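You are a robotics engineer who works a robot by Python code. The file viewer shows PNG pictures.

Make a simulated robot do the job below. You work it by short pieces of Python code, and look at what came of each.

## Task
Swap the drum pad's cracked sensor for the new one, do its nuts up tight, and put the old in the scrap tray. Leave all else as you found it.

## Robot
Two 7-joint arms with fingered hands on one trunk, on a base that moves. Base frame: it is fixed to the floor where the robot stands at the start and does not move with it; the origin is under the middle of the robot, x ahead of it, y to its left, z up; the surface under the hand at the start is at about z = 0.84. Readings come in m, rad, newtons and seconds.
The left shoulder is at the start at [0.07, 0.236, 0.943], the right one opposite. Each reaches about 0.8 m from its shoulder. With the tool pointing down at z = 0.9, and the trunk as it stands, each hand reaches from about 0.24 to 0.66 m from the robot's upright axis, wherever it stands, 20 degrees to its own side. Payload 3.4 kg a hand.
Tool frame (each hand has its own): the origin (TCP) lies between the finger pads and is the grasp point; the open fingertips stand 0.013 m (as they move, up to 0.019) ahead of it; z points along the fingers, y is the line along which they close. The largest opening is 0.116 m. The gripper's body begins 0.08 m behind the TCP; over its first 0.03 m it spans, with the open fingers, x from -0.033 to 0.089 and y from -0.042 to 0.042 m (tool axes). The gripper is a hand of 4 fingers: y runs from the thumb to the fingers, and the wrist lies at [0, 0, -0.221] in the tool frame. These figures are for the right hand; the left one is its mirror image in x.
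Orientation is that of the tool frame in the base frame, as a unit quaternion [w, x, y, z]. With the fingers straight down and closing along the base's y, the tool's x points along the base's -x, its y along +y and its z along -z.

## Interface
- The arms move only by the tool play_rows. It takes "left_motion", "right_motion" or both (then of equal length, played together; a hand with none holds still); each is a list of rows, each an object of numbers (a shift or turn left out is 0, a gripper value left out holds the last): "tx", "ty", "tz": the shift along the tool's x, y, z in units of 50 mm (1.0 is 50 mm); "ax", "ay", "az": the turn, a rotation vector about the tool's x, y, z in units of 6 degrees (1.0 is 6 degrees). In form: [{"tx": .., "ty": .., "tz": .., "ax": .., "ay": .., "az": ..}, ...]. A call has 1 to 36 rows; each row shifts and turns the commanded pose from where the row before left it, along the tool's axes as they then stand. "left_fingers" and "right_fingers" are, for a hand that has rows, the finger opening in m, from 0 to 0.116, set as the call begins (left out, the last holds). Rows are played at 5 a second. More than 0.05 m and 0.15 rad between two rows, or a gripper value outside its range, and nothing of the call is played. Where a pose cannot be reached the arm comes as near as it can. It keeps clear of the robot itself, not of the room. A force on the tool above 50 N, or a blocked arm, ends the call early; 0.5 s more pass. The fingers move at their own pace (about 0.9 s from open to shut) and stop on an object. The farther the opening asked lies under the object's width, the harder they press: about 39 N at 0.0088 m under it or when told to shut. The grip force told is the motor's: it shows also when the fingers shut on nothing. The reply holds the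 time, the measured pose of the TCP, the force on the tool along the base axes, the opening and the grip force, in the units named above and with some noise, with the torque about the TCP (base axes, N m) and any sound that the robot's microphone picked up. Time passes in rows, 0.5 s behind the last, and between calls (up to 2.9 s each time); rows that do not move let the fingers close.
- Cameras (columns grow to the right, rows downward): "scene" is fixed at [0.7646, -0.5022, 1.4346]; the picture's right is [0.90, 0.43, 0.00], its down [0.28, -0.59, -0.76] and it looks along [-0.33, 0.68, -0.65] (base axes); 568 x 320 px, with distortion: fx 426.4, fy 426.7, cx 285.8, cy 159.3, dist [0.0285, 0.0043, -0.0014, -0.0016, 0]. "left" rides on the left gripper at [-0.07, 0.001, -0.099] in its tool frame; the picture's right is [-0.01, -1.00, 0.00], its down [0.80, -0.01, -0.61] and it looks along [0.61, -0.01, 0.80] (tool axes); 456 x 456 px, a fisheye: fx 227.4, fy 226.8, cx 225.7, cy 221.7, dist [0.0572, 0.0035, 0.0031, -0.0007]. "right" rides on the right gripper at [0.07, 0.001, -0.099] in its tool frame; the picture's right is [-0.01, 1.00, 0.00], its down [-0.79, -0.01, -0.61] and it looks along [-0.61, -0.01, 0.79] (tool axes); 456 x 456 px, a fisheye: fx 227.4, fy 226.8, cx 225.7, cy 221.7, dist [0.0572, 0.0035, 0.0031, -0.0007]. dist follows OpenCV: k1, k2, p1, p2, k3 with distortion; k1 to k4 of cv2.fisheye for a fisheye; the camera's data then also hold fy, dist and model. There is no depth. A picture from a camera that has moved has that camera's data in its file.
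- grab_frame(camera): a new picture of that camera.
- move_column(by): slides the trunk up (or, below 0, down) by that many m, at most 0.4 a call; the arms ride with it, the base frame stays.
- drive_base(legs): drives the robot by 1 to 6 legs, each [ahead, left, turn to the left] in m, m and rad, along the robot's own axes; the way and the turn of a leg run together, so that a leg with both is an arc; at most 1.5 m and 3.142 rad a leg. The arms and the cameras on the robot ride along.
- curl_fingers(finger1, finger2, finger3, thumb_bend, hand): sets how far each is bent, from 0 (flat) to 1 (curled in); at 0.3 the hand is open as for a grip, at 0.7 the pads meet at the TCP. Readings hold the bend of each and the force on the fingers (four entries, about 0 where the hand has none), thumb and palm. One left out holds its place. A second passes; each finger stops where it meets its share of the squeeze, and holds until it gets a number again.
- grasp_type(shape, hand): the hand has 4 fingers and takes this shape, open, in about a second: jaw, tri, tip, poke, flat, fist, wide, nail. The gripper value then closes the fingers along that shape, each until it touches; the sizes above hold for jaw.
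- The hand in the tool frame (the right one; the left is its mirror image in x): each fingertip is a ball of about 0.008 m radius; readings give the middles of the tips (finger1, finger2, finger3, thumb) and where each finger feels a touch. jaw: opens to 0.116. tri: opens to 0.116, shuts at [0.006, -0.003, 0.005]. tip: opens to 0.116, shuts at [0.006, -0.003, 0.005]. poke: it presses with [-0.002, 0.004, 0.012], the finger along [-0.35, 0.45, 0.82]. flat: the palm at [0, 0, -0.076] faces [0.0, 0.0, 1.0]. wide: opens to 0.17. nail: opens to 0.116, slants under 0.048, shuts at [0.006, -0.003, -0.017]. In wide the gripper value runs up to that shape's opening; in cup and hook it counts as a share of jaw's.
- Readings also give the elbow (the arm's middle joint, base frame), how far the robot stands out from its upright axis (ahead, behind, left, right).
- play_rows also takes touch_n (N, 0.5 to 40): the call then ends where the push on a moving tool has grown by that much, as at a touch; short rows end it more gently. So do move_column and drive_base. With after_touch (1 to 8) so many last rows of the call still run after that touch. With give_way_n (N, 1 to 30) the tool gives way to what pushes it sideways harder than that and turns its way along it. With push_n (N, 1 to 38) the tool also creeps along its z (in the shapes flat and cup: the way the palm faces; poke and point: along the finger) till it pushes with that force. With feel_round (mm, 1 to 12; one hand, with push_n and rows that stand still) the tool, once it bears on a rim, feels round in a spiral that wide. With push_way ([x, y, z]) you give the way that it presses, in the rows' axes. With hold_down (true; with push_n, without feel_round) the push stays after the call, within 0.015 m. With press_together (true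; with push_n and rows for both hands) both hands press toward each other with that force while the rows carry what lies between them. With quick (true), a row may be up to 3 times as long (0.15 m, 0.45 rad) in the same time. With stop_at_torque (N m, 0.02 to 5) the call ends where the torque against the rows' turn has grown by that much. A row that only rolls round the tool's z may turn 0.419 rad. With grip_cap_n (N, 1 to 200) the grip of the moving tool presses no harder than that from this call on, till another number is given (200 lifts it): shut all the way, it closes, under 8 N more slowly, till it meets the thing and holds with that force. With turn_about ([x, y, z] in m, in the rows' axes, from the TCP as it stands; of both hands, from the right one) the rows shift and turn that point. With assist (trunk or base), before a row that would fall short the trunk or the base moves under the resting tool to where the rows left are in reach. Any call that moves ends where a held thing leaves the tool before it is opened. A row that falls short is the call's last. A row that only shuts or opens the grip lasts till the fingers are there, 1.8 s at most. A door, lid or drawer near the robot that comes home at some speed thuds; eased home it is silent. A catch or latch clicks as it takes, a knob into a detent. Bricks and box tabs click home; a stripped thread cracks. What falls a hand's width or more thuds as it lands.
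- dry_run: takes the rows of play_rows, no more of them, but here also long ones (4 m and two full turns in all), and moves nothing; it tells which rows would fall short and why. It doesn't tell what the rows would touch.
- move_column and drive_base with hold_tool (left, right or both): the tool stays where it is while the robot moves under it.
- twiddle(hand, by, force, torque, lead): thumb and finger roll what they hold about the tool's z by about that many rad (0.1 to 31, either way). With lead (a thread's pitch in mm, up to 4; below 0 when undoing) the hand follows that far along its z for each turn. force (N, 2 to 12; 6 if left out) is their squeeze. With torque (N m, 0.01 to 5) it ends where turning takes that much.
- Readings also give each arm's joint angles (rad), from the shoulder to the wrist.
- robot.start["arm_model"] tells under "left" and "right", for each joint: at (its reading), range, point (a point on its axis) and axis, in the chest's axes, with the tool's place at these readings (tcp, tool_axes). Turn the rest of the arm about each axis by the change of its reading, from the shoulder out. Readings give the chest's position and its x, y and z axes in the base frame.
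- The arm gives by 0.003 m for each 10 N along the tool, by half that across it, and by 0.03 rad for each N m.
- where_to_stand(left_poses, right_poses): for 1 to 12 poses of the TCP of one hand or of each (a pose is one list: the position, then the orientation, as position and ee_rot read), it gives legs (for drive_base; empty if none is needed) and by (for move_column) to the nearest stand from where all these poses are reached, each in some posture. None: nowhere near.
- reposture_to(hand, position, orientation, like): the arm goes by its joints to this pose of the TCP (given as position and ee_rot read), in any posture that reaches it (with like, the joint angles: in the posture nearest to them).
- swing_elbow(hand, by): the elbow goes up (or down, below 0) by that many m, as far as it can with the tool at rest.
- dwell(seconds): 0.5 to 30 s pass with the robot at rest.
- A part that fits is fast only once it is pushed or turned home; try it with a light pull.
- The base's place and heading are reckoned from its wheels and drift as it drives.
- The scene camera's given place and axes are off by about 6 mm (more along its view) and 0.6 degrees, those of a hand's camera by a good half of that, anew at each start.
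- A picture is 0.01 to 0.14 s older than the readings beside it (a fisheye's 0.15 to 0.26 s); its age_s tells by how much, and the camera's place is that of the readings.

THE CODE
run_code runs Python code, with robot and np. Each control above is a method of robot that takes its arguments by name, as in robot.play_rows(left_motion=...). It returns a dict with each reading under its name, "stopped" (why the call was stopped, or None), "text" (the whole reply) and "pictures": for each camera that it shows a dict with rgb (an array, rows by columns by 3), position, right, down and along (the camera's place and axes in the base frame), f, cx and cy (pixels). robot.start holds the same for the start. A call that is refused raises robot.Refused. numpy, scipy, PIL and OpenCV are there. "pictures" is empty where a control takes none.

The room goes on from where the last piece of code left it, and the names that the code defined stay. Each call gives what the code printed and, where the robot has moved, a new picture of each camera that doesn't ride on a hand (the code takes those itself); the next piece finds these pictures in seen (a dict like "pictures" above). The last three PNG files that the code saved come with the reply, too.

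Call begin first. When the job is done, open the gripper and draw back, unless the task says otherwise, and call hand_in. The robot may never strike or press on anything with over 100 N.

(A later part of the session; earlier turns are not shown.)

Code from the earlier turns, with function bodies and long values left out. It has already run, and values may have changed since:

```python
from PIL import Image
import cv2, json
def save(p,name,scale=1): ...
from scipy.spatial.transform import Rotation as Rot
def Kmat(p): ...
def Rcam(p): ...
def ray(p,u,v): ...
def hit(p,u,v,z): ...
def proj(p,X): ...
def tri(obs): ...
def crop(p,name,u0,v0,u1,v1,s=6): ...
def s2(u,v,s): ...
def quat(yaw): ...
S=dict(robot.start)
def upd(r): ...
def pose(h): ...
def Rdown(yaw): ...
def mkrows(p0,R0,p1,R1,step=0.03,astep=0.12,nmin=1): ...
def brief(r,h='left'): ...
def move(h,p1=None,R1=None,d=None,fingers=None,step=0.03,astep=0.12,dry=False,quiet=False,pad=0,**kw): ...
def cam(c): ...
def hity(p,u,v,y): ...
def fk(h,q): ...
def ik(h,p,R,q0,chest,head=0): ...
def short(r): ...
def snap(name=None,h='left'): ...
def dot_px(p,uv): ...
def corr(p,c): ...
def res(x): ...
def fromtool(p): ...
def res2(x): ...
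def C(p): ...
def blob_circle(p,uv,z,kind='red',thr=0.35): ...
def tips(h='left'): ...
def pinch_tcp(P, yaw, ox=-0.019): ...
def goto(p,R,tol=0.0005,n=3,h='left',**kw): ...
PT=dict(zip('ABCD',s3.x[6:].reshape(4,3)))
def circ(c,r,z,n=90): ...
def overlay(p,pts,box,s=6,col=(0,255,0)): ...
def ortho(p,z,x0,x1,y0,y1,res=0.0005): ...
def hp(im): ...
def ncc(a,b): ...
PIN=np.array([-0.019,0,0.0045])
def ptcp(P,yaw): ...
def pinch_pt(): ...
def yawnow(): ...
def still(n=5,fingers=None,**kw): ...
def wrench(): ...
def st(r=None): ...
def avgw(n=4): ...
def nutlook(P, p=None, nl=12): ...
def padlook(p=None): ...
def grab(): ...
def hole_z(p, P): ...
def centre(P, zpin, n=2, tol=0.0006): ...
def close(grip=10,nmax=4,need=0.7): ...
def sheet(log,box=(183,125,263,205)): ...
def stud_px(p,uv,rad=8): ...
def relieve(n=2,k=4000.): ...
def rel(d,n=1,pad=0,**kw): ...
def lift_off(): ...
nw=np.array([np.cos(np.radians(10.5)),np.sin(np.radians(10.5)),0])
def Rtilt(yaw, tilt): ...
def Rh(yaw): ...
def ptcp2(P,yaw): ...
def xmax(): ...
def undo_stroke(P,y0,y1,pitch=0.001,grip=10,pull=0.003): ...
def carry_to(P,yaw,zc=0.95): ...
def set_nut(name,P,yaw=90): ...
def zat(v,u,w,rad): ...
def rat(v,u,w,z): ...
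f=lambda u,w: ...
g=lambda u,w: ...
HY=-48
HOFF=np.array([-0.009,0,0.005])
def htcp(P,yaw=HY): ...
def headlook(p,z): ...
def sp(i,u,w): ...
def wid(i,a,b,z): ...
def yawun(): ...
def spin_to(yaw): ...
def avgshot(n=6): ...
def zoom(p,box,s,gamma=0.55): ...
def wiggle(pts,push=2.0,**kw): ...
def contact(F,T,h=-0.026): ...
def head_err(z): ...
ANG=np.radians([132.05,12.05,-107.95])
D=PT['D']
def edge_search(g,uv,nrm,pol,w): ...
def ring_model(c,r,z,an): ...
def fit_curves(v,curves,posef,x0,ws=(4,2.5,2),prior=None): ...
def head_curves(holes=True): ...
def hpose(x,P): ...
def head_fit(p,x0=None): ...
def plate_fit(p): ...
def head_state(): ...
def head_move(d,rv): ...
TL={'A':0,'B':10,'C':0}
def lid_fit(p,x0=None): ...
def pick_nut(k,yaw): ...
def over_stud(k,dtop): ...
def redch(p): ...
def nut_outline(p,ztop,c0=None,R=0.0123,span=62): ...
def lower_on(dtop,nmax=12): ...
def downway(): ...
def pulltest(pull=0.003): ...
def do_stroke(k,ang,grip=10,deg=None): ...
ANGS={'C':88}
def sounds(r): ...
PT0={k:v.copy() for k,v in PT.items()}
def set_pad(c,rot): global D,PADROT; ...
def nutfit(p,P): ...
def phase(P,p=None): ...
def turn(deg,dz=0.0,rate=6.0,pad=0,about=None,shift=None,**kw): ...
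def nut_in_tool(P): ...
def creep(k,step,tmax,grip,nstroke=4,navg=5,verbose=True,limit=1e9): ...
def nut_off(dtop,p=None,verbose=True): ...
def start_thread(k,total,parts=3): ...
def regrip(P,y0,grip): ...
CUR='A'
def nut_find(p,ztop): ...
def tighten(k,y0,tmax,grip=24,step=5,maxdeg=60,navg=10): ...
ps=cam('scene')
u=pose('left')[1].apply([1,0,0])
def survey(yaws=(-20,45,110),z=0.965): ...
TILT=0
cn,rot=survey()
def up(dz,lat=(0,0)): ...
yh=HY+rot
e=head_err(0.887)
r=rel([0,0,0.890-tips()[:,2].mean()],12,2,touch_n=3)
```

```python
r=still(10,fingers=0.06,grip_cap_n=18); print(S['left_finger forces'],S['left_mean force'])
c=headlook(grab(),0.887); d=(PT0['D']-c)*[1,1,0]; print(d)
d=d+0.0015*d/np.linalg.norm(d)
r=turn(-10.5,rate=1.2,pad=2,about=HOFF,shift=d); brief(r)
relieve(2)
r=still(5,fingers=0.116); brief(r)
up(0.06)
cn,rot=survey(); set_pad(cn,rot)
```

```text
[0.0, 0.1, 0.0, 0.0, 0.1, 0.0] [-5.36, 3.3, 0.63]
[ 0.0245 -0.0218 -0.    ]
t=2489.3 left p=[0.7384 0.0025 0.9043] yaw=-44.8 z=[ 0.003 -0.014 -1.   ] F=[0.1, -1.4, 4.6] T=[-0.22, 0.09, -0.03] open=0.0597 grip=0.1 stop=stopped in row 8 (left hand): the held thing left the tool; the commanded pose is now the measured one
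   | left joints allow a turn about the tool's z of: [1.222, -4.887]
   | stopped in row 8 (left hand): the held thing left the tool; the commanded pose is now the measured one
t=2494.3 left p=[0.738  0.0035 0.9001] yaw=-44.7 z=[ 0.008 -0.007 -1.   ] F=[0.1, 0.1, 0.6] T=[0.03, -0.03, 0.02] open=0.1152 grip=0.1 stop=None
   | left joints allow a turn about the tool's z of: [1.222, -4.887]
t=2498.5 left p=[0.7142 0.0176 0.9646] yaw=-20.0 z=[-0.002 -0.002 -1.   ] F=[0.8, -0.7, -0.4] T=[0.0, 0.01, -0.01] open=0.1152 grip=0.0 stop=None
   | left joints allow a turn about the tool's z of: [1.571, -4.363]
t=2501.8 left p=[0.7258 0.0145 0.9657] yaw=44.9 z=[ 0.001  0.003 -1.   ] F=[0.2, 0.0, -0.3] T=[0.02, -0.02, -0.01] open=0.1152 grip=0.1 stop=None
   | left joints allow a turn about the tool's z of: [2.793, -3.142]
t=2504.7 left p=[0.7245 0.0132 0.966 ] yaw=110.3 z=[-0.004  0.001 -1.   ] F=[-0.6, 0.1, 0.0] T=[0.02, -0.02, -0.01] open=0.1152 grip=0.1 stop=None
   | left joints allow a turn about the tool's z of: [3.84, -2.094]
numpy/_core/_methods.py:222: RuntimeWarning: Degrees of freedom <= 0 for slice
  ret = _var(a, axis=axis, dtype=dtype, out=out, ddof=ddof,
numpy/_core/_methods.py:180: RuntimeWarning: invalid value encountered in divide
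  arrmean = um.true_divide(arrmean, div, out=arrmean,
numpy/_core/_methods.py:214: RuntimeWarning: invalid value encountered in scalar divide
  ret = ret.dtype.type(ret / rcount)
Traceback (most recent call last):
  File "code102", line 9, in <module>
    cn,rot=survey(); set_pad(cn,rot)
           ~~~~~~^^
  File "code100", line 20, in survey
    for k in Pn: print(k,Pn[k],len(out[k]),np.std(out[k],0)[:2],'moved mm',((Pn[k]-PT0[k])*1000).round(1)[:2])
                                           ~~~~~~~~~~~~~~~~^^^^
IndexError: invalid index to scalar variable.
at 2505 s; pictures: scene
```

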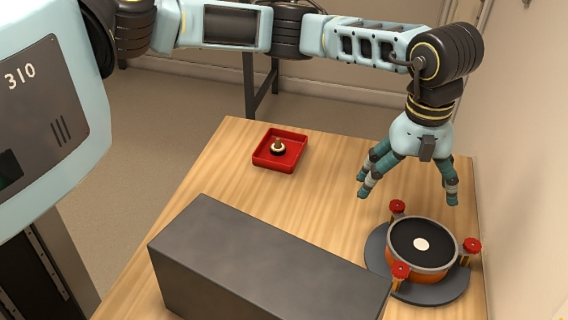

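```python
ps=cam('scene'); 
Image.fromarray(np.hstack([zoom(ps,(330,160,500,320),4,1),zoom(robot.start['pictures']['scene'],(330,160,500,320),4,1)])).save('c1.png')
d_now=hit(ps,421,244,0.887)-hit(robot.start['pictures']['scene'],394.5,214.3,0.887); print(d_now)
goto([0.73,0.0,0.985],Rdown(110),n=0,fingers=0.09)
pl=snap('left.png')
```

```text
[ 0.0543 -0.0441  0.    ]
t=2506.0 left p=[0.7297 0.0005 0.9839] yaw=110.1 z=[ 0.002  0.006 -1.   ] F=[-0.3, -0.3, 0.3] T=[0.0, 0.03, 0.03] open=0.087 grip=0.1 stop=None
   | left joints allow a turn about the tool's z of: [3.84, -2.094]
at 2507 s; pictures: scene, c1.png, left.png
```

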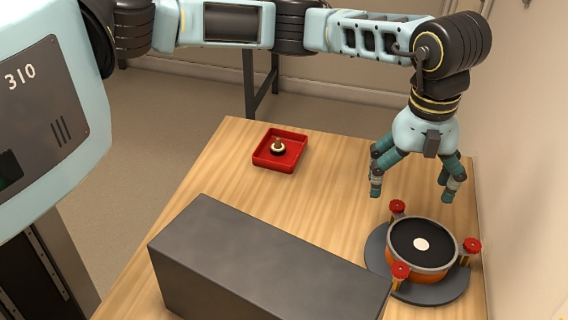

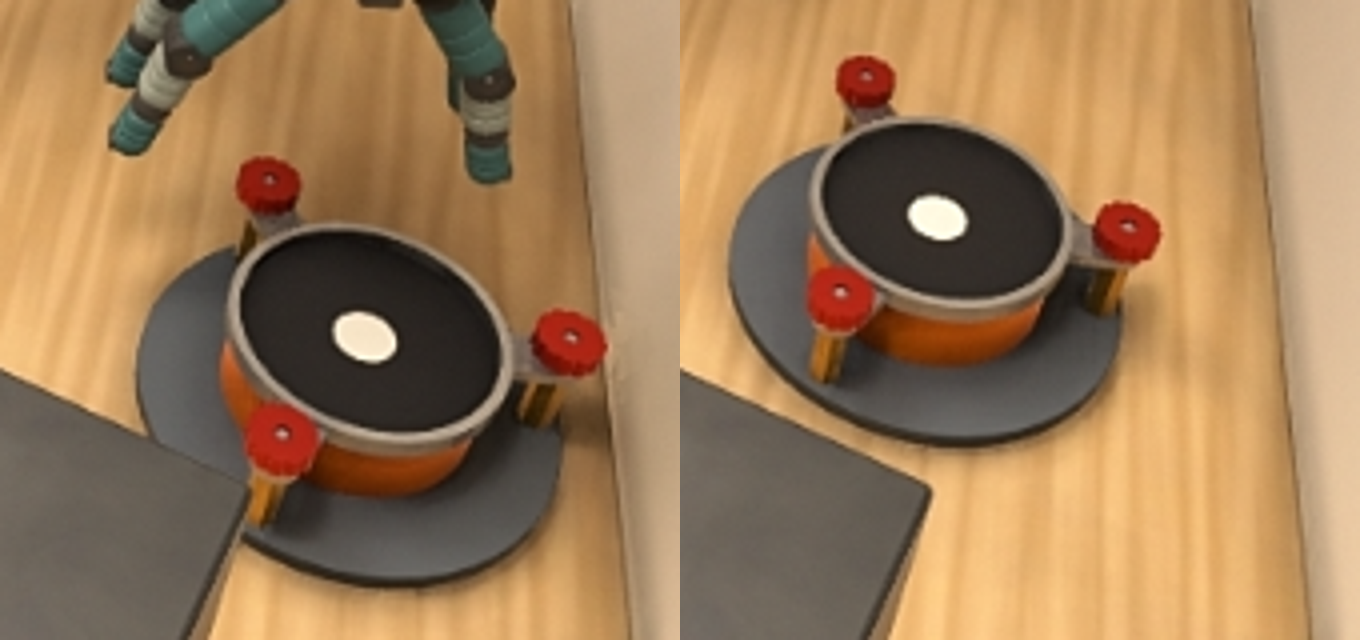

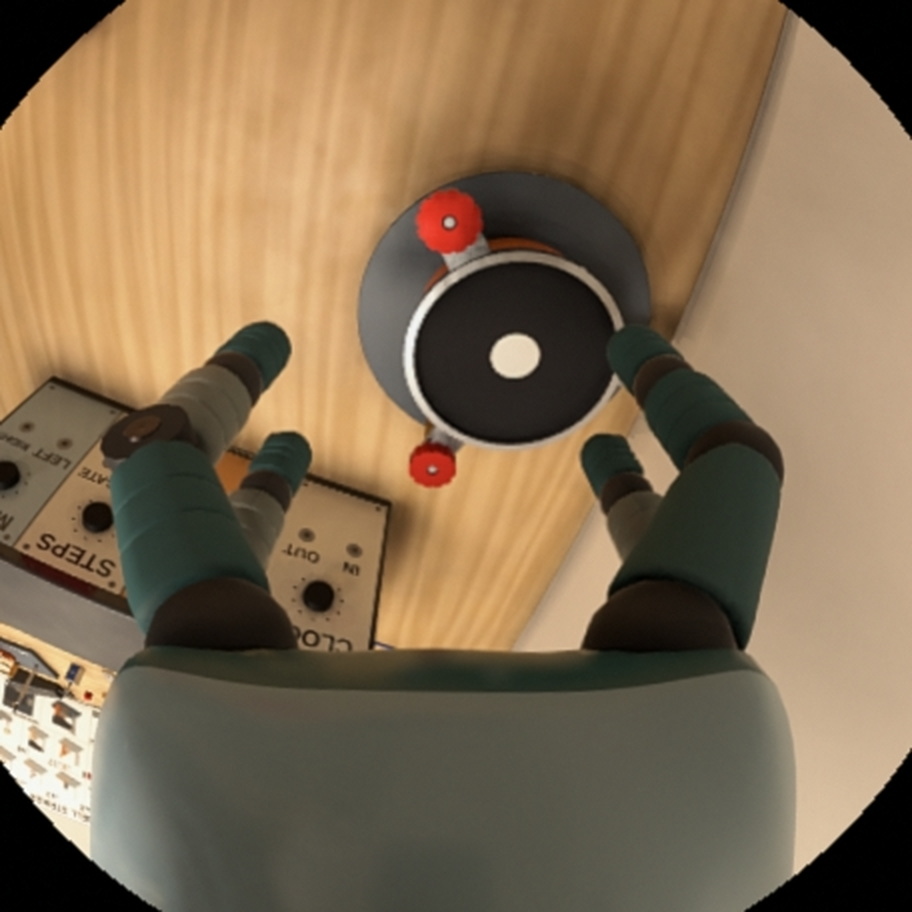

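```python
def find_dot(p):
    g=np.asarray(p['rgb']).astype(float).mean(2); n,l,stt,cc=cv2.connectedComponentsWithStats((g>105).astype(np.uint8)); best=None
    for i in range(1,n):
        if not 150<stt[i,4]<4000: continue
        m=(l==i).astype(np.uint8); ring=(cv2.dilate(m,np.ones((21,21),np.uint8))>0)&~(cv2.dilate(m,np.ones((7,7),np.uint8))>0)
        fill=stt[i,4]/(stt[i,2]*stt[i,3]*np.pi/4)
        if np.percentile(g[ring],90)<75 and fill>0.85 and (best is None or stt[i,4]>stt[best,4]): best=i
    if best is None: raise RuntimeError('no dot')
    return hit(C(p),*dot_px(C(p),cc[best]),0.887)
def padlook(p=None): return find_dot(grab() if p is None else p)
c=find_dot(pl); v=C(pl); a=hit(v,*s2(449,222,2),0.9022); cC=hit(v,*s2(432,469,2),0.9022)
print(c,a,cC,[np.degrees(np.arctan2(*(q-c)[1::-1])) for q in (a,cC)],'wall',0.866-c@nw)
dv=(PT0['D']-c)[:2]; ang=np.degrees(np.arctan2(dv[1],dv[0])); print(dv,ang)
def Rpush(ang,t=14): return Rdown(ang-90)*Rot.from_euler('x',-t,degrees=True)
Rp=Rpush(ang); print(Rp.apply([0,0.066,0.005]),Rp.apply([0,-0.066,0.005]),Rp.apply([0,0,-0.221]))
ud=np.r_[dv/np.linalg.norm(dv),0]
PUSH=np.array([0,-0.066,0.005])
def pushtcp(c,back,z): return np.r_[c[:2],z]-back*ud-Rp.apply(PUSH)
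move('left',pushtcp(c,0.067,0.93),Rp,dry=True); move('left',pushtcp(c,0.067,0.886),Rp,dry=True)
```

```text
[ 0.7721 -0.017   0.887 ] [0.7178 0.0349 0.9022] [ 0.7543 -0.0886  0.9022] [np.float64(136.29874473254108), np.float64(-103.9743998358194)] wall 0.10995128978291369
[-0.0544  0.0434] 141.43981163382674
[-0.051   0.0407  0.0111] [ 0.0491 -0.0392 -0.0208] [ 0.0418 -0.0333  0.2144]
every row is in reach
left fingertips at the last pose, as now bent (base frame): [[0.747, 0.027, 0.958], [0.724, -0.002, 0.958], [0.803, -0.066, 0.935], [0.826, -0.037, 0.933]]
every row is in reach
left fingertips at the last pose, as now bent (base frame): [[0.748, 0.027, 0.914], [0.724, -0.003, 0.914], [0.803, -0.066, 0.891], [0.826, -0.038, 0.889]]
at 2507 s; pictures: scene
```

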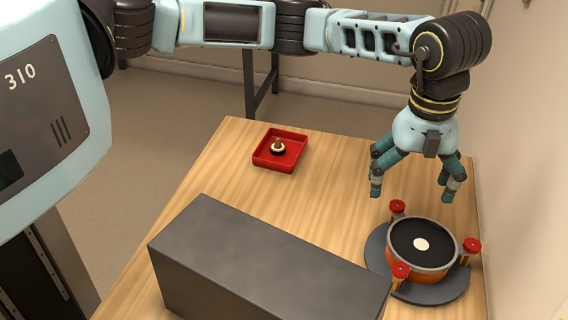

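```python
goto(pushtcp(c,0.067,0.945)+[-0.005,0,0],Rp,n=0,fingers=0.116,step=0.015,astep=0.1); print(xmax())
goto(pushtcp(c,0.067,0.915),Rp,n=1,step=0.006,touch_n=3); print(xmax())
r=move('left',pushtcp(c,0.067,0.888),Rp,step=0.003,touch_n=3); print(tips())
pl=snap('left.png'); print(find_dot(pl)); ps=cam('scene'); Image.fromarray(zoom(ps,(340,150,500,310),6,1)).save('c1.png')
```

```text
t=2509.3 left p=[ 0.7719 -0.0197  0.9646] yaw=51.3 z=[-0.191  0.15  -0.97 ] F=[-0.8, -1.4, 0.4] T=[-0.02, -0.01, -0.01] open=0.1151 grip=0.1 stop=None
   | left joints allow a turn about the tool's z of: [2.793, -3.142]
0.866
t=2511.8 left p=[ 0.7758 -0.0193  0.936 ] yaw=51.5 z=[-0.187  0.15  -0.971] F=[0.2, -0.2, -0.7] T=[0.0, -0.04, -0.02] open=0.1151 grip=0.0 stop=None
   | left joints allow a turn about the tool's z of: [2.793, -3.316]
0.871
t=2514.3 left p=[ 0.7736 -0.0206  0.9091] yaw=51.5 z=[-0.187  0.15  -0.971] F=[-0.7, 0.0, -0.3] T=[0.0, 0.0, 0.02] open=0.1151 grip=0.1 stop=None
   | left joints allow a turn about the tool's z of: [2.793, -3.316]
[[ 0.7337  0.0351  0.9204]
 [ 0.7107  0.0049  0.9193]
 [ 0.8113 -0.0746  0.8898]
 [ 0.8338 -0.0459  0.8878]]
[ 0.771  -0.0174  0.887 ]
at 2515 s; pictures: scene, left.png, c1.png
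```

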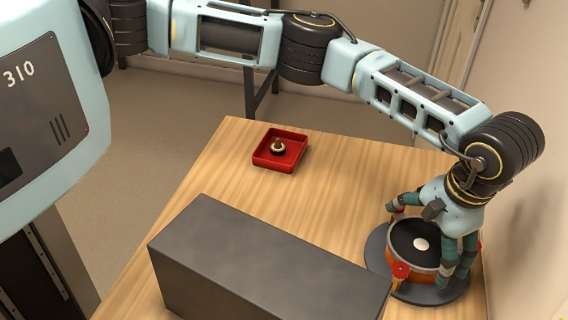

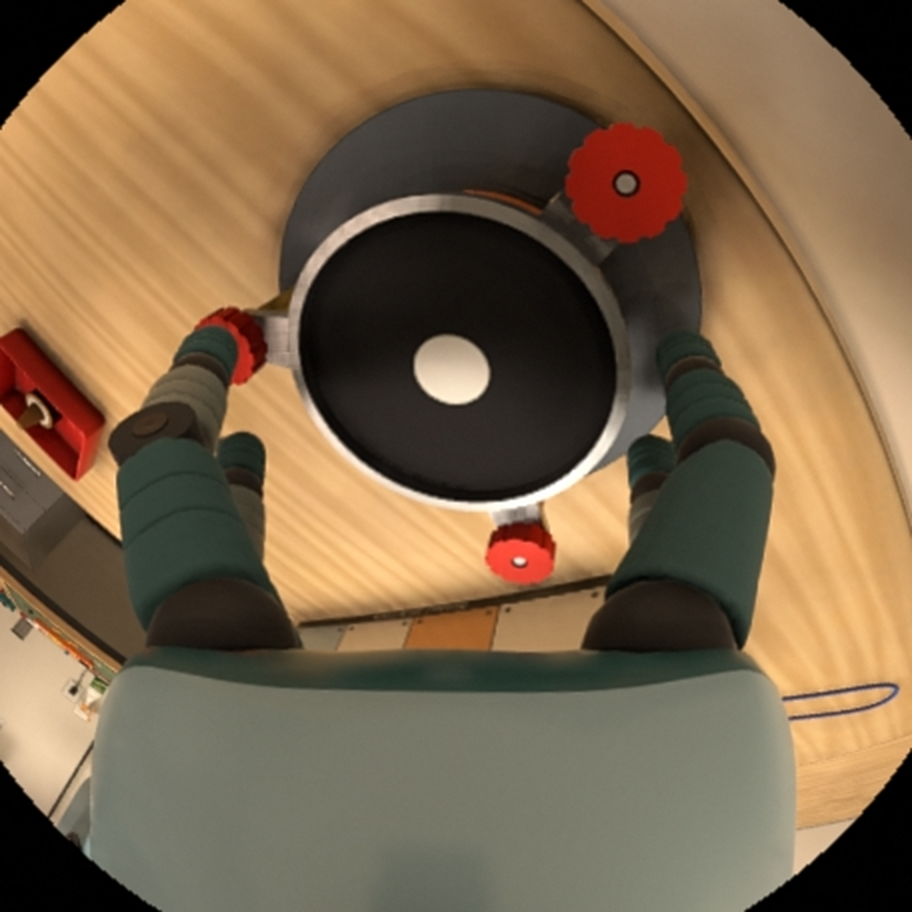

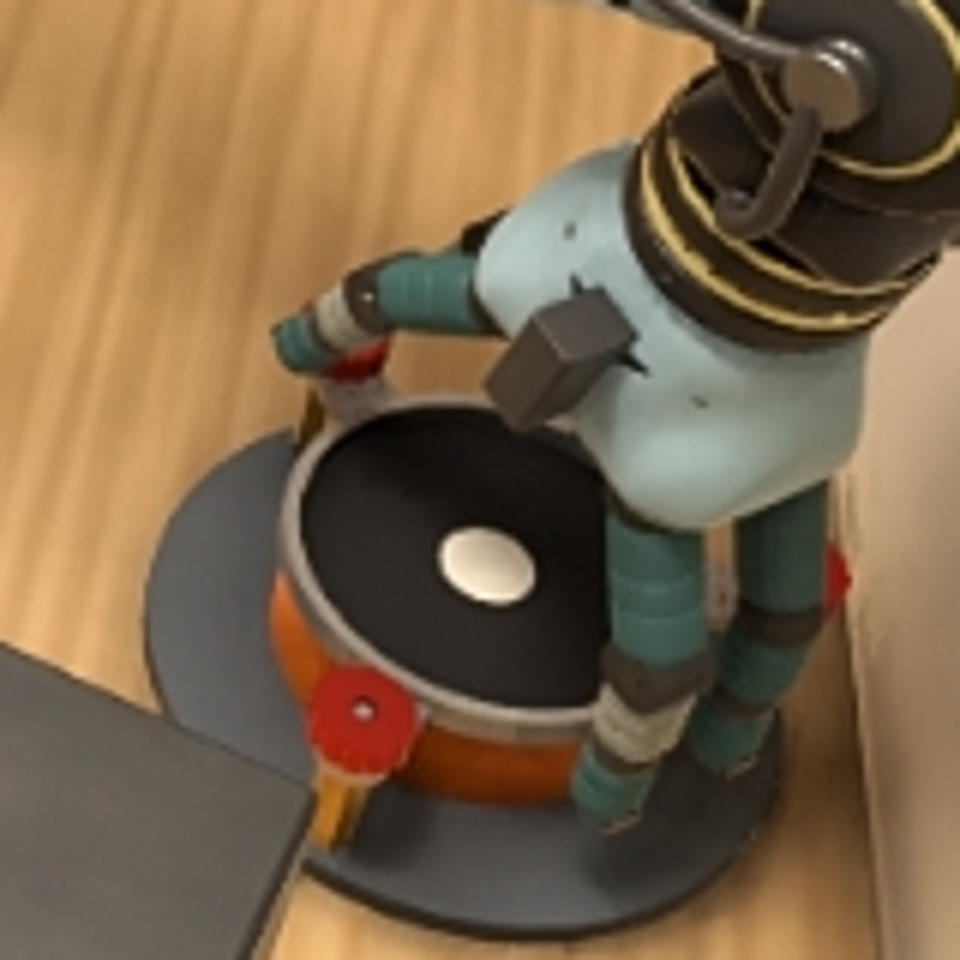

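```python
for i in range(12):
    c=padlook(); rem=(PT0['D']-c)[:2]; L=rem@ud[:2]; lat=rem-L*ud[:2]
    tp=tips()[2:4].mean(0); print(i,'pad',c[:2],'left mm',round(L*1000,1),'side',(lat*1000).round(1),'tips z',tp[2].round(4),'F',S['left_force'],S['left_finger forces'])
    if L<0.001: break
    if np.linalg.norm(lat)>0.008 or (c-tp)[:2]@ud[:2]<0.05 or np.linalg.norm(S['left_force'])>14: print('odd'); break
    s=min(0.010,L); d=np.r_[s*ud[:2]+0.2*lat,0]; r=rel(d,4,1)
    if r['stopped']: print(r['stopped']); break
pl=snap('left.png')
```

```text
0 pad [ 0.771  -0.0174] left mm 69.0 side [0.6 0.8] tips z 0.8888 F [-1.0, 0.0, 0.3] [0.0, 0.0, 0.1, 0.0, 0.0, 0.0]
1 pad [ 0.7716 -0.0155] left mm 68.3 side [-0.6 -0.7] tips z 0.8882 F [0.6, 0.5, -0.3] [0.1, 0.1, 0.1, 0.0, 0.0, 0.0]
2 pad [ 0.7705 -0.0145] left mm 66.7 side [-0.6 -0.8] tips z 0.8868 F [2.9, -3.3, 0.4] [0.1, 0.0, 0.0, 0.0, 0.0, 0.0]
3 pad [ 0.7658 -0.0088] left mm 59.5 side [-1.6 -2. ] tips z 0.8901 F [5.3, -3.0, 1.0] [0.0, 0.0, 0.0, 0.1, 0.1, 0.1]
4 pad [ 0.7613 -0.0038] left mm 52.8 side [-2.2 -2.8] tips z 0.8901 F [6.0, -3.5, 0.6] [0.0, 0.0, 0.0, 0.1, 0.0, 0.0]
5 pad [0.7502 0.0035] left mm 39.7 side [-1.5 -1.9] tips z 0.887 F [5.3, -3.5, -0.8] [0.0, 0.0, 0.2, 0.0, 1.3, 0.0]
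6 pad [0.7418 0.0074] left mm 30.6 side [-0.1 -0.2] tips z 0.8894 F [5.6, -3.1, -0.2] [0.0, 0.0, 0.2, 0.0, 1.7, 0.0]
7 pad [0.7352 0.0121] left mm 22.6 side [0.1 0.2] tips z 0.8915 F [5.6, -3.6, 1.7] [0.1, 0.0, 0.0, 0.1, 0.0, 0.0]
8 pad [0.7276 0.019 ] left mm 12.3 side [-0.3 -0.3] tips z 0.8903 F [7.6, -3.7, 1.8] [0.0, 0.0, 0.0, 0.0, 0.1, 0.0]
9 pad [0.7191 0.0249] left mm 2.0 side [0.2 0.2] tips z 0.8906 F [6.5, -3.2, 0.4] [0.0, 0.1, 0.2, 0.0, 2.2, 0.1]
10 pad [0.7114 0.0282] left mm -6.1 side [1.5 1.9] tips z 0.8881 F [2.8, -1.9, -1.6] [0.0, 0.0, 0.0, 0.0, 0.0, 0.0]
at 2530 s; pictures: scene, left.png
```

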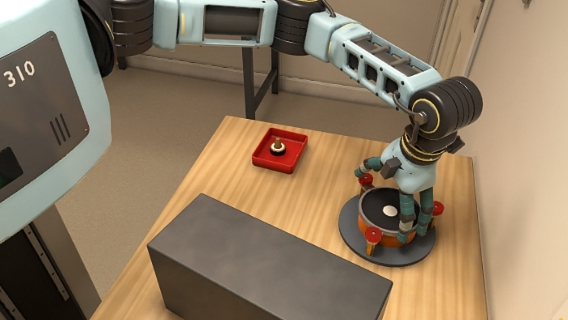

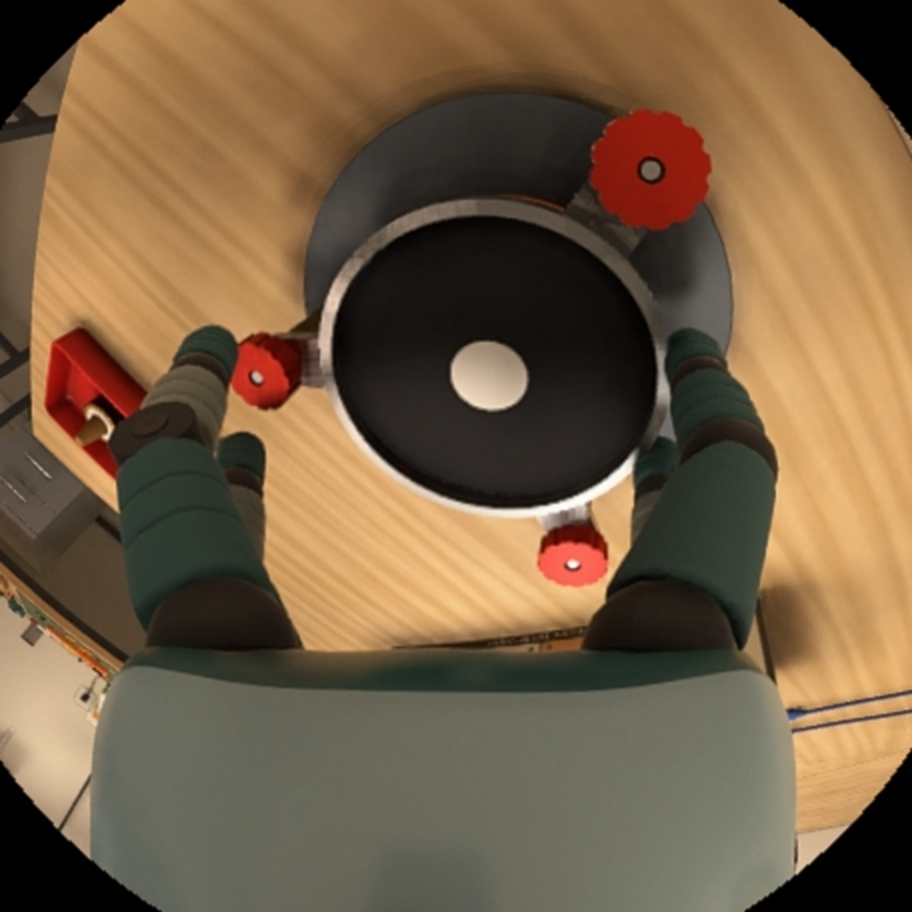

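```python
r=rel(-0.010*ud,4,2); brief(r)
up(0.06)
def survey(yaws=(45,110),z=0.965):
    out={k:[] for k in 'ABCD'}; pics=[]
    for yaw in yaws:
        spin_to(yaw); goto([0.712,0.028,z],Rdown(yaw),n=0,fingers=0.116); p=snap(); pics.append(p); v=C(p)
        c=find_dot(p); out['D'].append(c)
        m=cv2.morphologyEx((redch(p)>70).astype(np.uint8),cv2.MORPH_CLOSE,np.ones((9,9),np.uint8)); n,l,stt,cc=cv2.connectedComponentsWithStats(m)
        for j in range(1,n):
            if not 250<stt[j,4]<2500: continue
            q=stud_px(p,cc[j]+[0,1],rad=6)
            if q is None: continue
            X=hit(v,*q,0.9022)
            if abs(np.linalg.norm((X-c)[:2])-0.074)>0.003: continue
            a=np.arctan2(*(X-c)[1::-1]); k='ABC'[int(np.argmax(np.cos(a-ANG)))]; out[k].append(X)
    Pn={k:np.median(out[k],0) for k in out if out[k]}
    for k in Pn: print(k,Pn[k],len(out[k]),'moved mm',((Pn[k]-PT0[k])*1000).round(1)[:2])
    cn=Pn['D']; rot=np.mean([(np.degrees(np.arctan2(*(Pn[k]-cn)[1::-1])-a)+180)%360-180 for k,a in zip('ABC',ANG) if k in Pn])
    print('centre',cn,'rot',round(rot,1))
    Image.fromarray(np.hstack([zoom(p,(110,20,350,260),2,1) for p in pics])).save('m.png')
    return cn,rot
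r=upd(robot.grasp_type(shape='tip',hand='left'))
cn,rot=survey(); set_pad(cn,rot); print(PT)
```

```text
t=2532.1 left p=[0.71   0.0293 0.9073] yaw=51.3 z=[-0.189  0.147 -0.971] F=[0.1, 0.0, -0.5] T=[-0.03, 0.01, 0.0] open=0.1157 grip=0.1 stop=None
   | left joints allow a turn about the tool's z of: [2.793, -3.142]
t=2536.9 left p=[0.7113 0.0263 0.9663] yaw=45.2 z=[ 0.004  0.002 -1.   ] F=[0.3, -0.1, -0.5] T=[0.0, 0.01, -0.01] open=0.1157 grip=0.0 stop=None
   | left joints allow a turn about the tool's z of: [2.793, -3.142]
t=2539.9 left p=[0.7112 0.028  0.9652] yaw=110.0 z=[-0.004  0.001 -1.   ] F=[0.3, -0.1, 0.7] T=[0.0, -0.05, -0.02] open=0.1157 grip=0.1 stop=None
   | left joints allow a turn about the tool's z of: [3.84, -2.094]
A [0.6469 0.077  0.9022] 2 moved mm [-21.2  -4.3]
B [0.7753 0.0611 0.9022] 2 moved mm [-14.7  19.2]
C [ 0.6972 -0.0422  0.9022] 2 moved mm [2.3 1.9]
D [0.7069 0.0317 0.887 ] 2 moved mm [-10.8   5.3]
centre [0.7069 0.0317 0.887 ] rot 10.8
{'A': array([0.6479, 0.0763, 0.9025]), 'B': array([0.7751, 0.0604, 0.9025]), 'C': array([ 0.6977, -0.0418,  0.9025]), 'D': array([0.7069, 0.0317, 0.887 ])}
at 2540 s; pictures: scene, m.png
```

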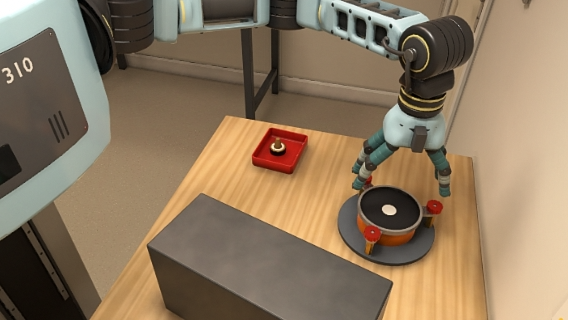

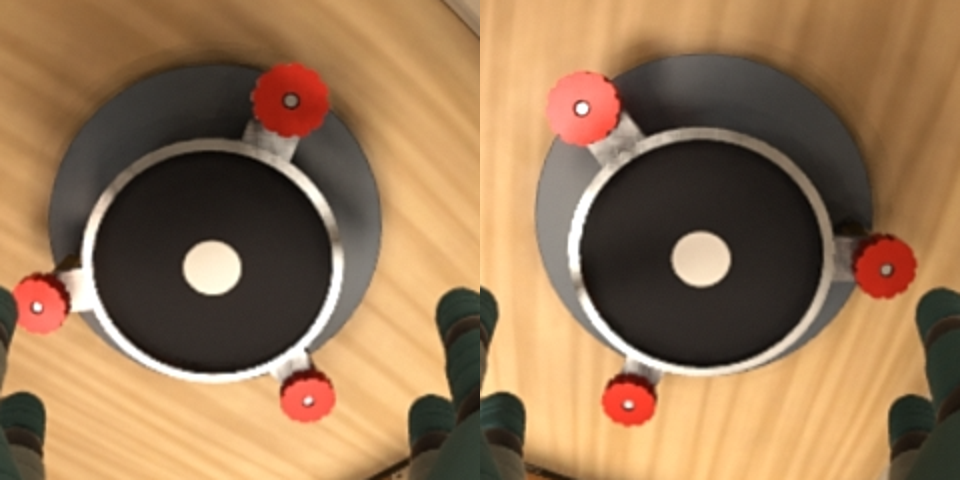

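```python
INW={'A':-48,'B':192,'C':72}
def camdir(): 
    x=pose('left')[1].apply([-1,0,0]); x[2]=0; return x/np.linalg.norm(x)
def approach(k,dy=10):
    global TILT,CUR
    CUR=k; TILT=TL[k]; y=INW[k]+PADROT+dy; P=PT[k]
    assert pinch_pt()[2]>0.93
    r=move('left',[0.70,0.04,0.975],Rdown(yawun()),quiet=True,fingers=0.034); spin_to(y)
    goto(ptcp2([P[0],P[1],0.94],y),Rh(y),n=0,astep=0.14)
    goto(ptcp2([P[0],P[1],0.918],y),Rh(y),n=0,step=0.008,touch_n=4)
    print(centre(P,0.915)); r=rel([0,0,-0.0155],6,1,touch_n=3); assert not r['stopped']
    return y
def fine_centre(P,bias=0.0003,n=5):
    for i in range(n):
        p=grab(); c=nut_find(p,P[2]); e=np.r_[c[:2],P[2]-0.0035]-pinch_pt()+bias*camdir()
        if np.linalg.norm(e[:2])>0.005: raise RuntimeError(f'far {e}')
        if abs(e@camdir())<0.00035 and np.linalg.norm(e[:2])<0.0008 and abs(e[2])<0.0012: break
        rel(e*[0.8,0.8,0.6],1,2)
    return e
def nip(k,y0,deg=15,grip=22):
    P=PT[k].copy(); dy=(y0-yawnow()+180)%360-180
    if abs(dy)>2: turn(dy,rate=6,about=nut_in_tool(P))
    for tr in range(3):
        e=fine_centre(P); p0=grab(); ph0=phase(P,p0); pad0=padlook(p0)
        r=still(7,fingers=0.012,grip_cap_n=grip); ab=nut_in_tool(P); Fx=np.array(S['left_mean force'])@camdir(); ff=S['left_finger forces']
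        if abs(ab[0]-PIN[0]-0.0003)<0.0011: break
        still(4,fingers=0.034); print('  regrip',((ab-PIN)*1000).round(1))
    else: raise RuntimeError('no centred grip')
    r=turn(-deg,rate=3,pad=1,about=ab); snd=sounds(r); ws=[wrench()]
    for i in range(3): upd(robot.dwell(seconds=0.5)); ws.append(wrench())
    F=np.mean([w[0] for w in ws],0); T=np.mean([w[1] for w in ws],0); ff2=S['left_finger forces']
    p1=grab(); r2=still(4,fingers=0.034); snd+=sounds(r2)
    pt,Rt=p1['tool']; c=nut_find(p1,P[2]); c[2]=(pt+Rt.apply(PIN))[2]; ab2=Rt.inv().apply(c-pt)
    tz=T[2]-np.cross(Rt.apply(ab2-PIN),F)[2]
    p2=grab(); d=-((phase(P,p2)-ph0+deg-3+15)%30-15-(deg-3)); ANGS[k]+=d
    print(k,round(ANGS[k]),'turned',round(d,1),'Tz',tz.round(3),'F',F.round(1),'N',ff[0],ff[4],'->',ff2[0],ff2[4],'x off',round((ab[0]-PIN[0])*1000,1),round((ab2[0]-PIN[0])*1000,1),'pad',padlook(p2)[:2],snd or '',r['stopped'] or '')
    return tz,d,snd
y=approach('A',8)
for i in range(2):
    tz,d,snd=nip('A',y)
    if tz>0.19 or snd: break
pl=snap('left.png')
```

```text
t=2546.4 left p=[0.6296 0.0859 0.945 ] yaw=-28.9 z=[ 0.001 -0.004 -1.   ] F=[-0.3, -1.2, -0.3] T=[-0.05, -0.03, -0.03] open=0.0338 grip=0.1 stop=None
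   | left joints allow a turn about the tool's z of: [1.396, -4.538]
t=2547.8 left p=[0.6317 0.0842 0.9208] yaw=-29.3 z=[-0.01   0.003 -1.   ] F=[0.8, 0.7, 0.9] T=[-0.01, 0.0, -0.01] open=0.0338 grip=0.0 stop=None
   | left joints allow a turn about the tool's z of: [1.396, -4.538]
[-0.0007  0.0017 -0.0012]
A 1144 turned 0.1 Tz 0.161 F [-0.9  1.3 -0. ] N 20.4 21.8 -> 20.9 20.2 x off 0.8 0.3 pad [0.7076 0.0327]  
A 1144 turned 0.6 Tz 0.164 F [ 0.3 -0.2  0.3] N 20.6 22.2 -> 21.4 20.9 x off 1.0 0.3 pad [0.7075 0.0329]
at 2566 s; pictures: scene, left.png
```

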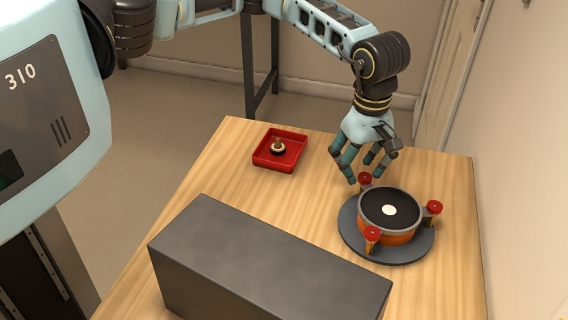

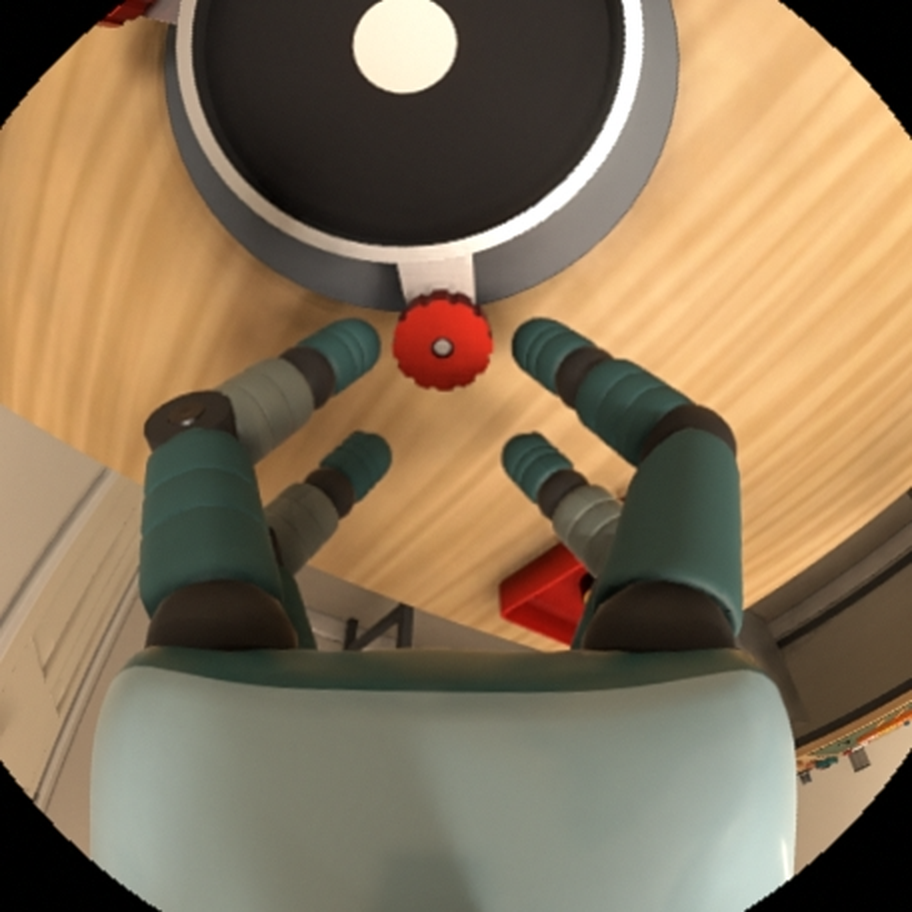

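```python
y=INW['A']+PADROT+8
print(yawnow(), y, ANGS)
tz,d,snd=nip('A',y,deg=21,grip=28)
snap('m')
```

```text
-44.411978032793705 -29.159919836235666 {'C': np.float64(1144.5679409870302), 'B': np.float64(1100.438970340788), 'A': np.float64(1144.4331967216144)}
A 1150 turned 5.4 Tz 0.219 F [-0.3 -1.6  0. ] N 26.8 28.9 -> 27.5 28.4 x off 0.3 0.4 pad [0.7084 0.0336]  
Traceback (most recent call last):
  File "code110", line 4, in <module>
    snap('m')
    ~~~~^^^^^
  File "code12", line 6, in snap
    if name: save(p,name,2)
             ~~~~^^^^^^^^^^
  File "code1", line 8, in save
    im.save(name)
    ~~~~~~~^^^^^^
ValueError: unknown file extension:
at 2576 s; pictures: scene
```

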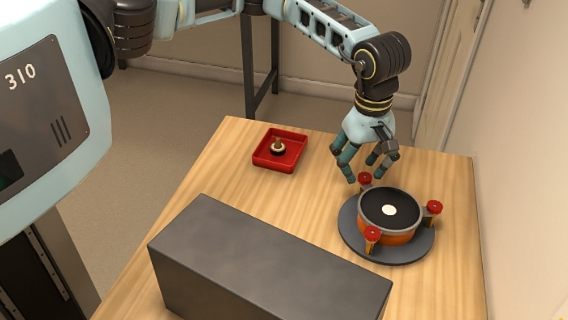

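```python
up(0.045)
print(pinch_pt())
y=approach('C',8)
for i in range(2):
    tz,d,snd=nip('C',y,deg=15,grip=22)
    if snd or tz>0.15: break
p=snap('m.png')
```

```text
[0.6469 0.0781 0.9433]
t=2584.6 left p=[ 0.6992 -0.0604  0.9432] yaw=91.0 z=[ 0.001  0.001 -1.   ] F=[-0.3, 0.5, -0.6] T=[-0.03, 0.02, -0.01] open=0.0356 grip=0.0 stop=None
   | left joints allow a turn about the tool's z of: [3.84, -2.094]
t=2585.9 left p=[ 0.6994 -0.0586  0.9235] yaw=90.8 z=[ 0.003  0.    -1.   ] F=[0.0, -0.8, -0.6] T=[-0.01, -0.03, 0.0] open=0.0356 grip=0.1 stop=None
   | left joints allow a turn about the tool's z of: [3.84, -2.094]
[-0.      0.0003  0.0002]
C 1153 turned 8.4 Tz 0.062 F [ 0.6 -3.4 -0.1] N 19.2 21.4 -> 19.4 20.2 x off -0.0 -1.9 pad [0.7068 0.0327]  
C 1166 turned 13.1 Tz 0.108 F [2.6 1.4 0. ] N 19.7 21.8 -> 20.2 22.4 x off 0.7 0.2 pad [0.7067 0.0325]
at 2604 s; pictures: scene, m.png
```

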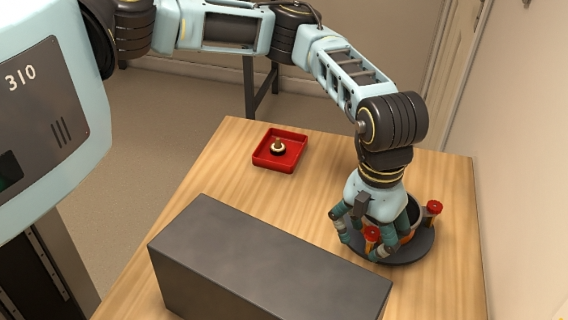

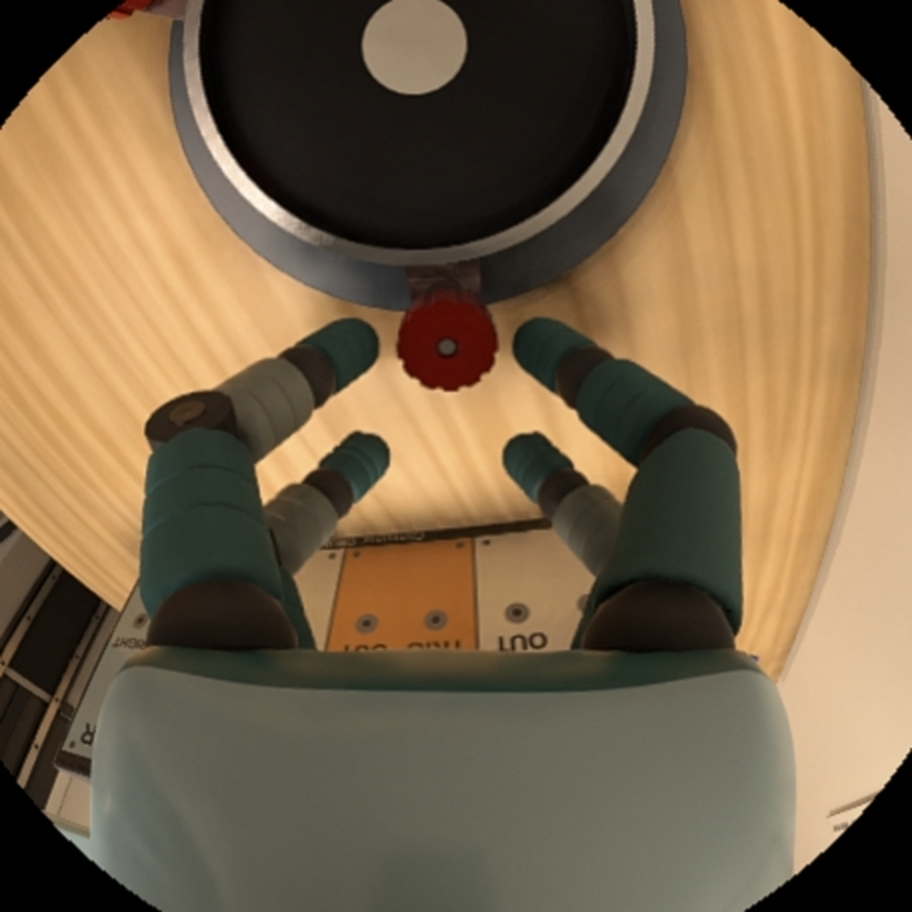

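```python
for i in range(3):
    tz,d,snd=nip('C',y,deg=15,grip=24)
    if snd or tz>0.155: break
```

```text
C 1172 turned 5.7 Tz 0.116 F [ 0.8 -0.8  0.1] N 22.3 23.1 -> 22.0 22.9 x off 0.3 -0.3 pad [0.7069 0.0322]  
C 1174 turned 1.9 Tz 0.132 F [ 0.7 -0.6  0.4] N 21.5 21.8 -> 22.0 22.5 x off -0.7 -0.1 pad [0.7062 0.0335]  
  regrip [-1.1 -0.1  0. ]
  regrip [-1.3 -0.2  0. ]
  regrip [-1.5 -0.4  0. ]
Traceback (most recent call last):
  File "code112", line 2, in <module>
    tz,d,snd=nip('C',y,deg=15,grip=24)
             ~~~^^^^^^^^^^^^^^^^^^^^^^
  File "code108", line 29, in nip
    else: raise RuntimeError('no centred grip')
          ^^^^^^^^^^^^^^^^^^^^^^^^^^^^^^^^^^^^^
RuntimeError: no centred grip
at 2633 s; pictures: scene
```

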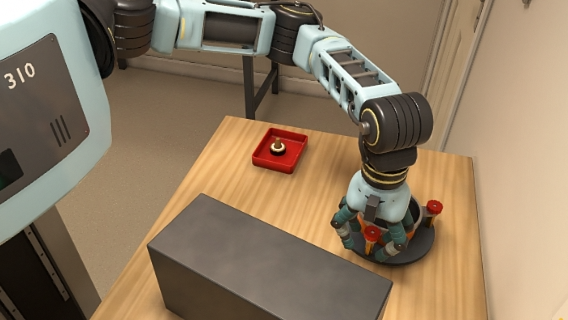

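```python
print(S['left_opening'] if 'left_opening' in S else [k for k in S], pinch_pt(), yawnow())
p=grab(); c=nut_find(p,0.9025); print(c, PT['C'], padlook(p))
PT['C'][:2]=c[:2]
tz,d,snd=nip('C',y+10,deg=21,grip=28)
p=snap('m.png')
```

```text
0.0352 [ 0.6962 -0.0406  0.8979] 90.48572553086372
[ 0.697  -0.0403  0.9025] [ 0.6977 -0.0418  0.9025] [0.7066 0.0323 0.887 ]
C 1190 turned 16.2 Tz 0.165 F [ 0.3 -1.4 -0.2] N 26.1 26.8 -> 25.8 26.1 x off 0.3 0.4 pad [0.7064 0.0322]
at 2643 s; pictures: scene, m.png
```

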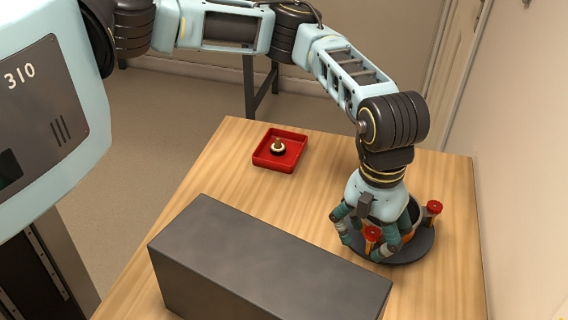

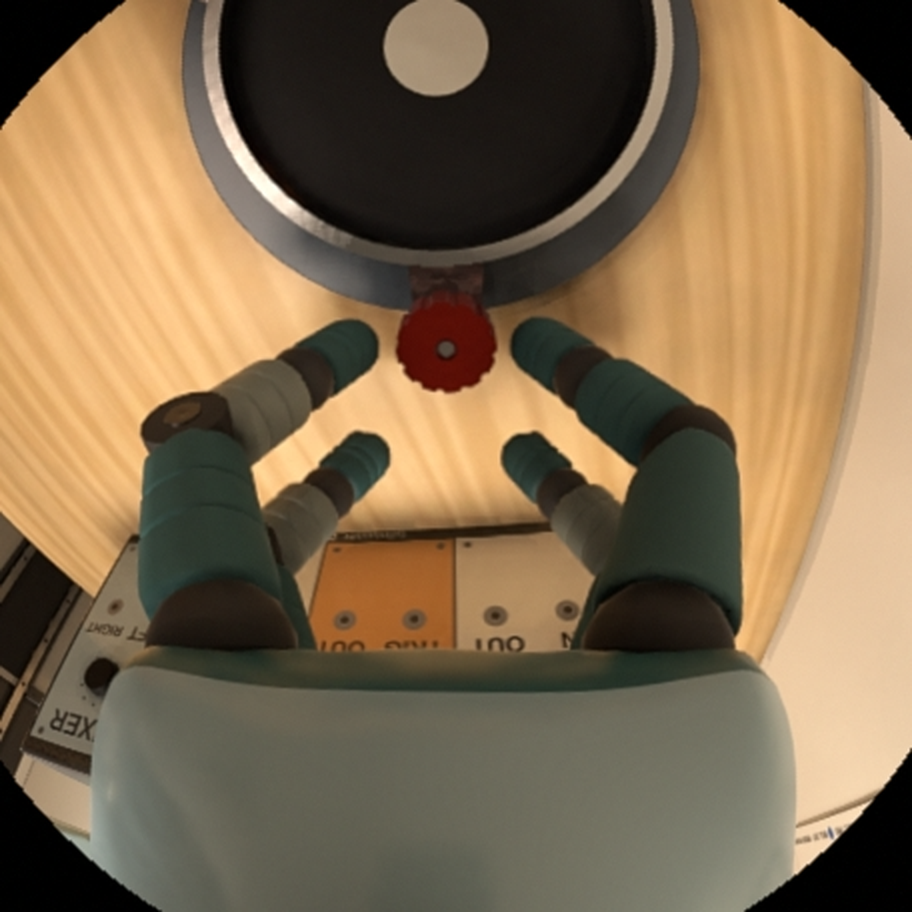

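```python
tz,d,snd=nip('C',y-6,deg=17,grip=28)
```

```text
C 1200 turned 10.3 Tz 0.223 F [ 1.6 -0.5 -0.1] N 25.7 27.5 -> 27.1 28.7 x off 0.9 0.3 pad [0.7066 0.0332]
at 2651 s; pictures: scene
```

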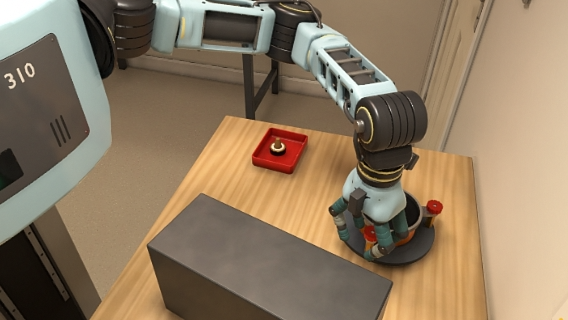

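```python
up(0.045)
print(pinch_pt())
y=approach('B',8)
print(y, yawnow())
p=snap('m.png')
```

```text
[ 0.6975 -0.0418  0.9428]
t=2659.8 left p=[0.7895 0.0695 0.9449] yaw=-149.2 z=[ 0.143  0.089 -0.986] F=[-0.8, 0.7, 0.1] T=[0.01, -0.02, 0.0] open=0.0333 grip=0.1 stop=None
   | left joints allow a turn about the tool's z of: [5.411, -0.524]
t=2661.0 left p=[0.7913 0.0693 0.9274] yaw=-149.2 z=[ 0.156  0.086 -0.984] F=[-0.7, -0.1, -0.4] T=[0.02, -0.01, 0.0] open=0.0333 grip=0.0 stop=None
   | left joints allow a turn about the tool's z of: [5.411, -0.524]
[-0.0012 -0.0001  0.0012]
210.84008016376433 -149.2180965326977
at 2665 s; pictures: scene, m.png
```

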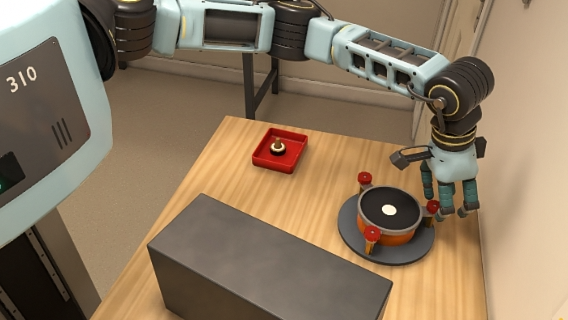

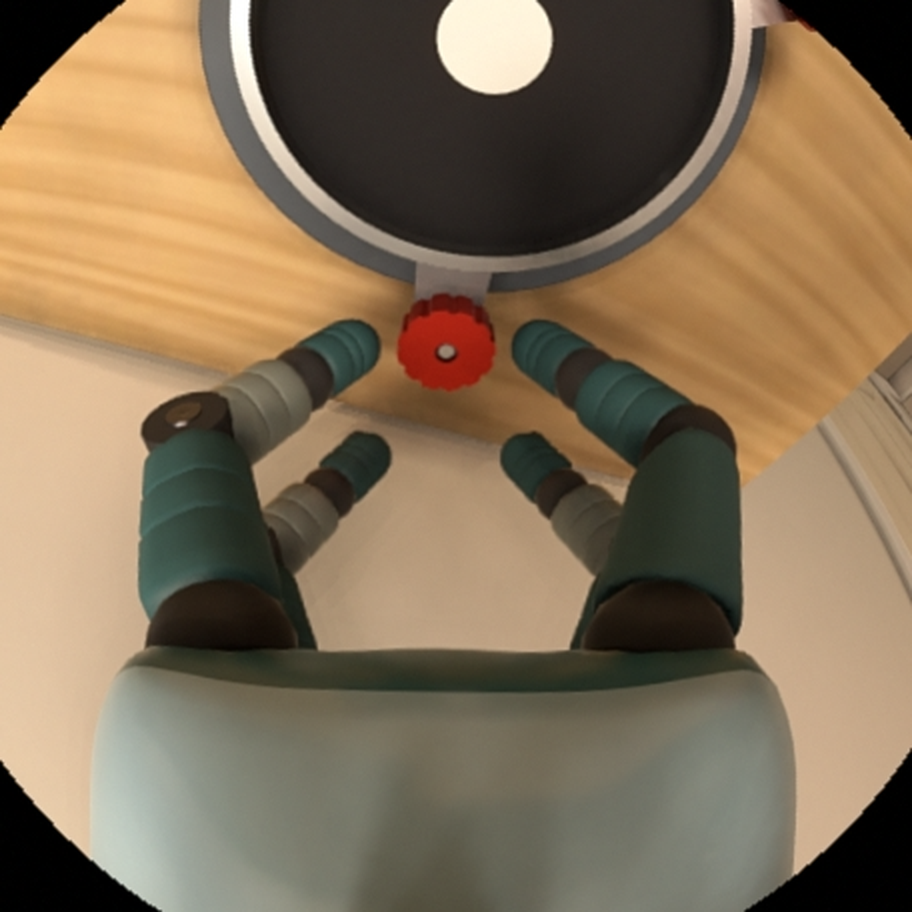

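```python
for i in range(2):
    tz,d,snd=nip('B',y,deg=17,grip=24)
    if snd or tz>0.155: break
```

```text
regrip [-1.   0.8 -0.2]
B 1115 turned 14.6 Tz 0.125 F [-0.8  0.9  0.2] N 21.8 23.1 -> 22.5 23.6 x off 0.2 0.0 pad [0.7074 0.0322]  
B 1124 turned 8.5 Tz 0.132 F [-1.4  1.2  0.1] N 22.2 22.8 -> 22.1 23.5 x off 0.5 -0.1 pad [0.7093 0.0319]
at 2689 s; pictures: scene
```

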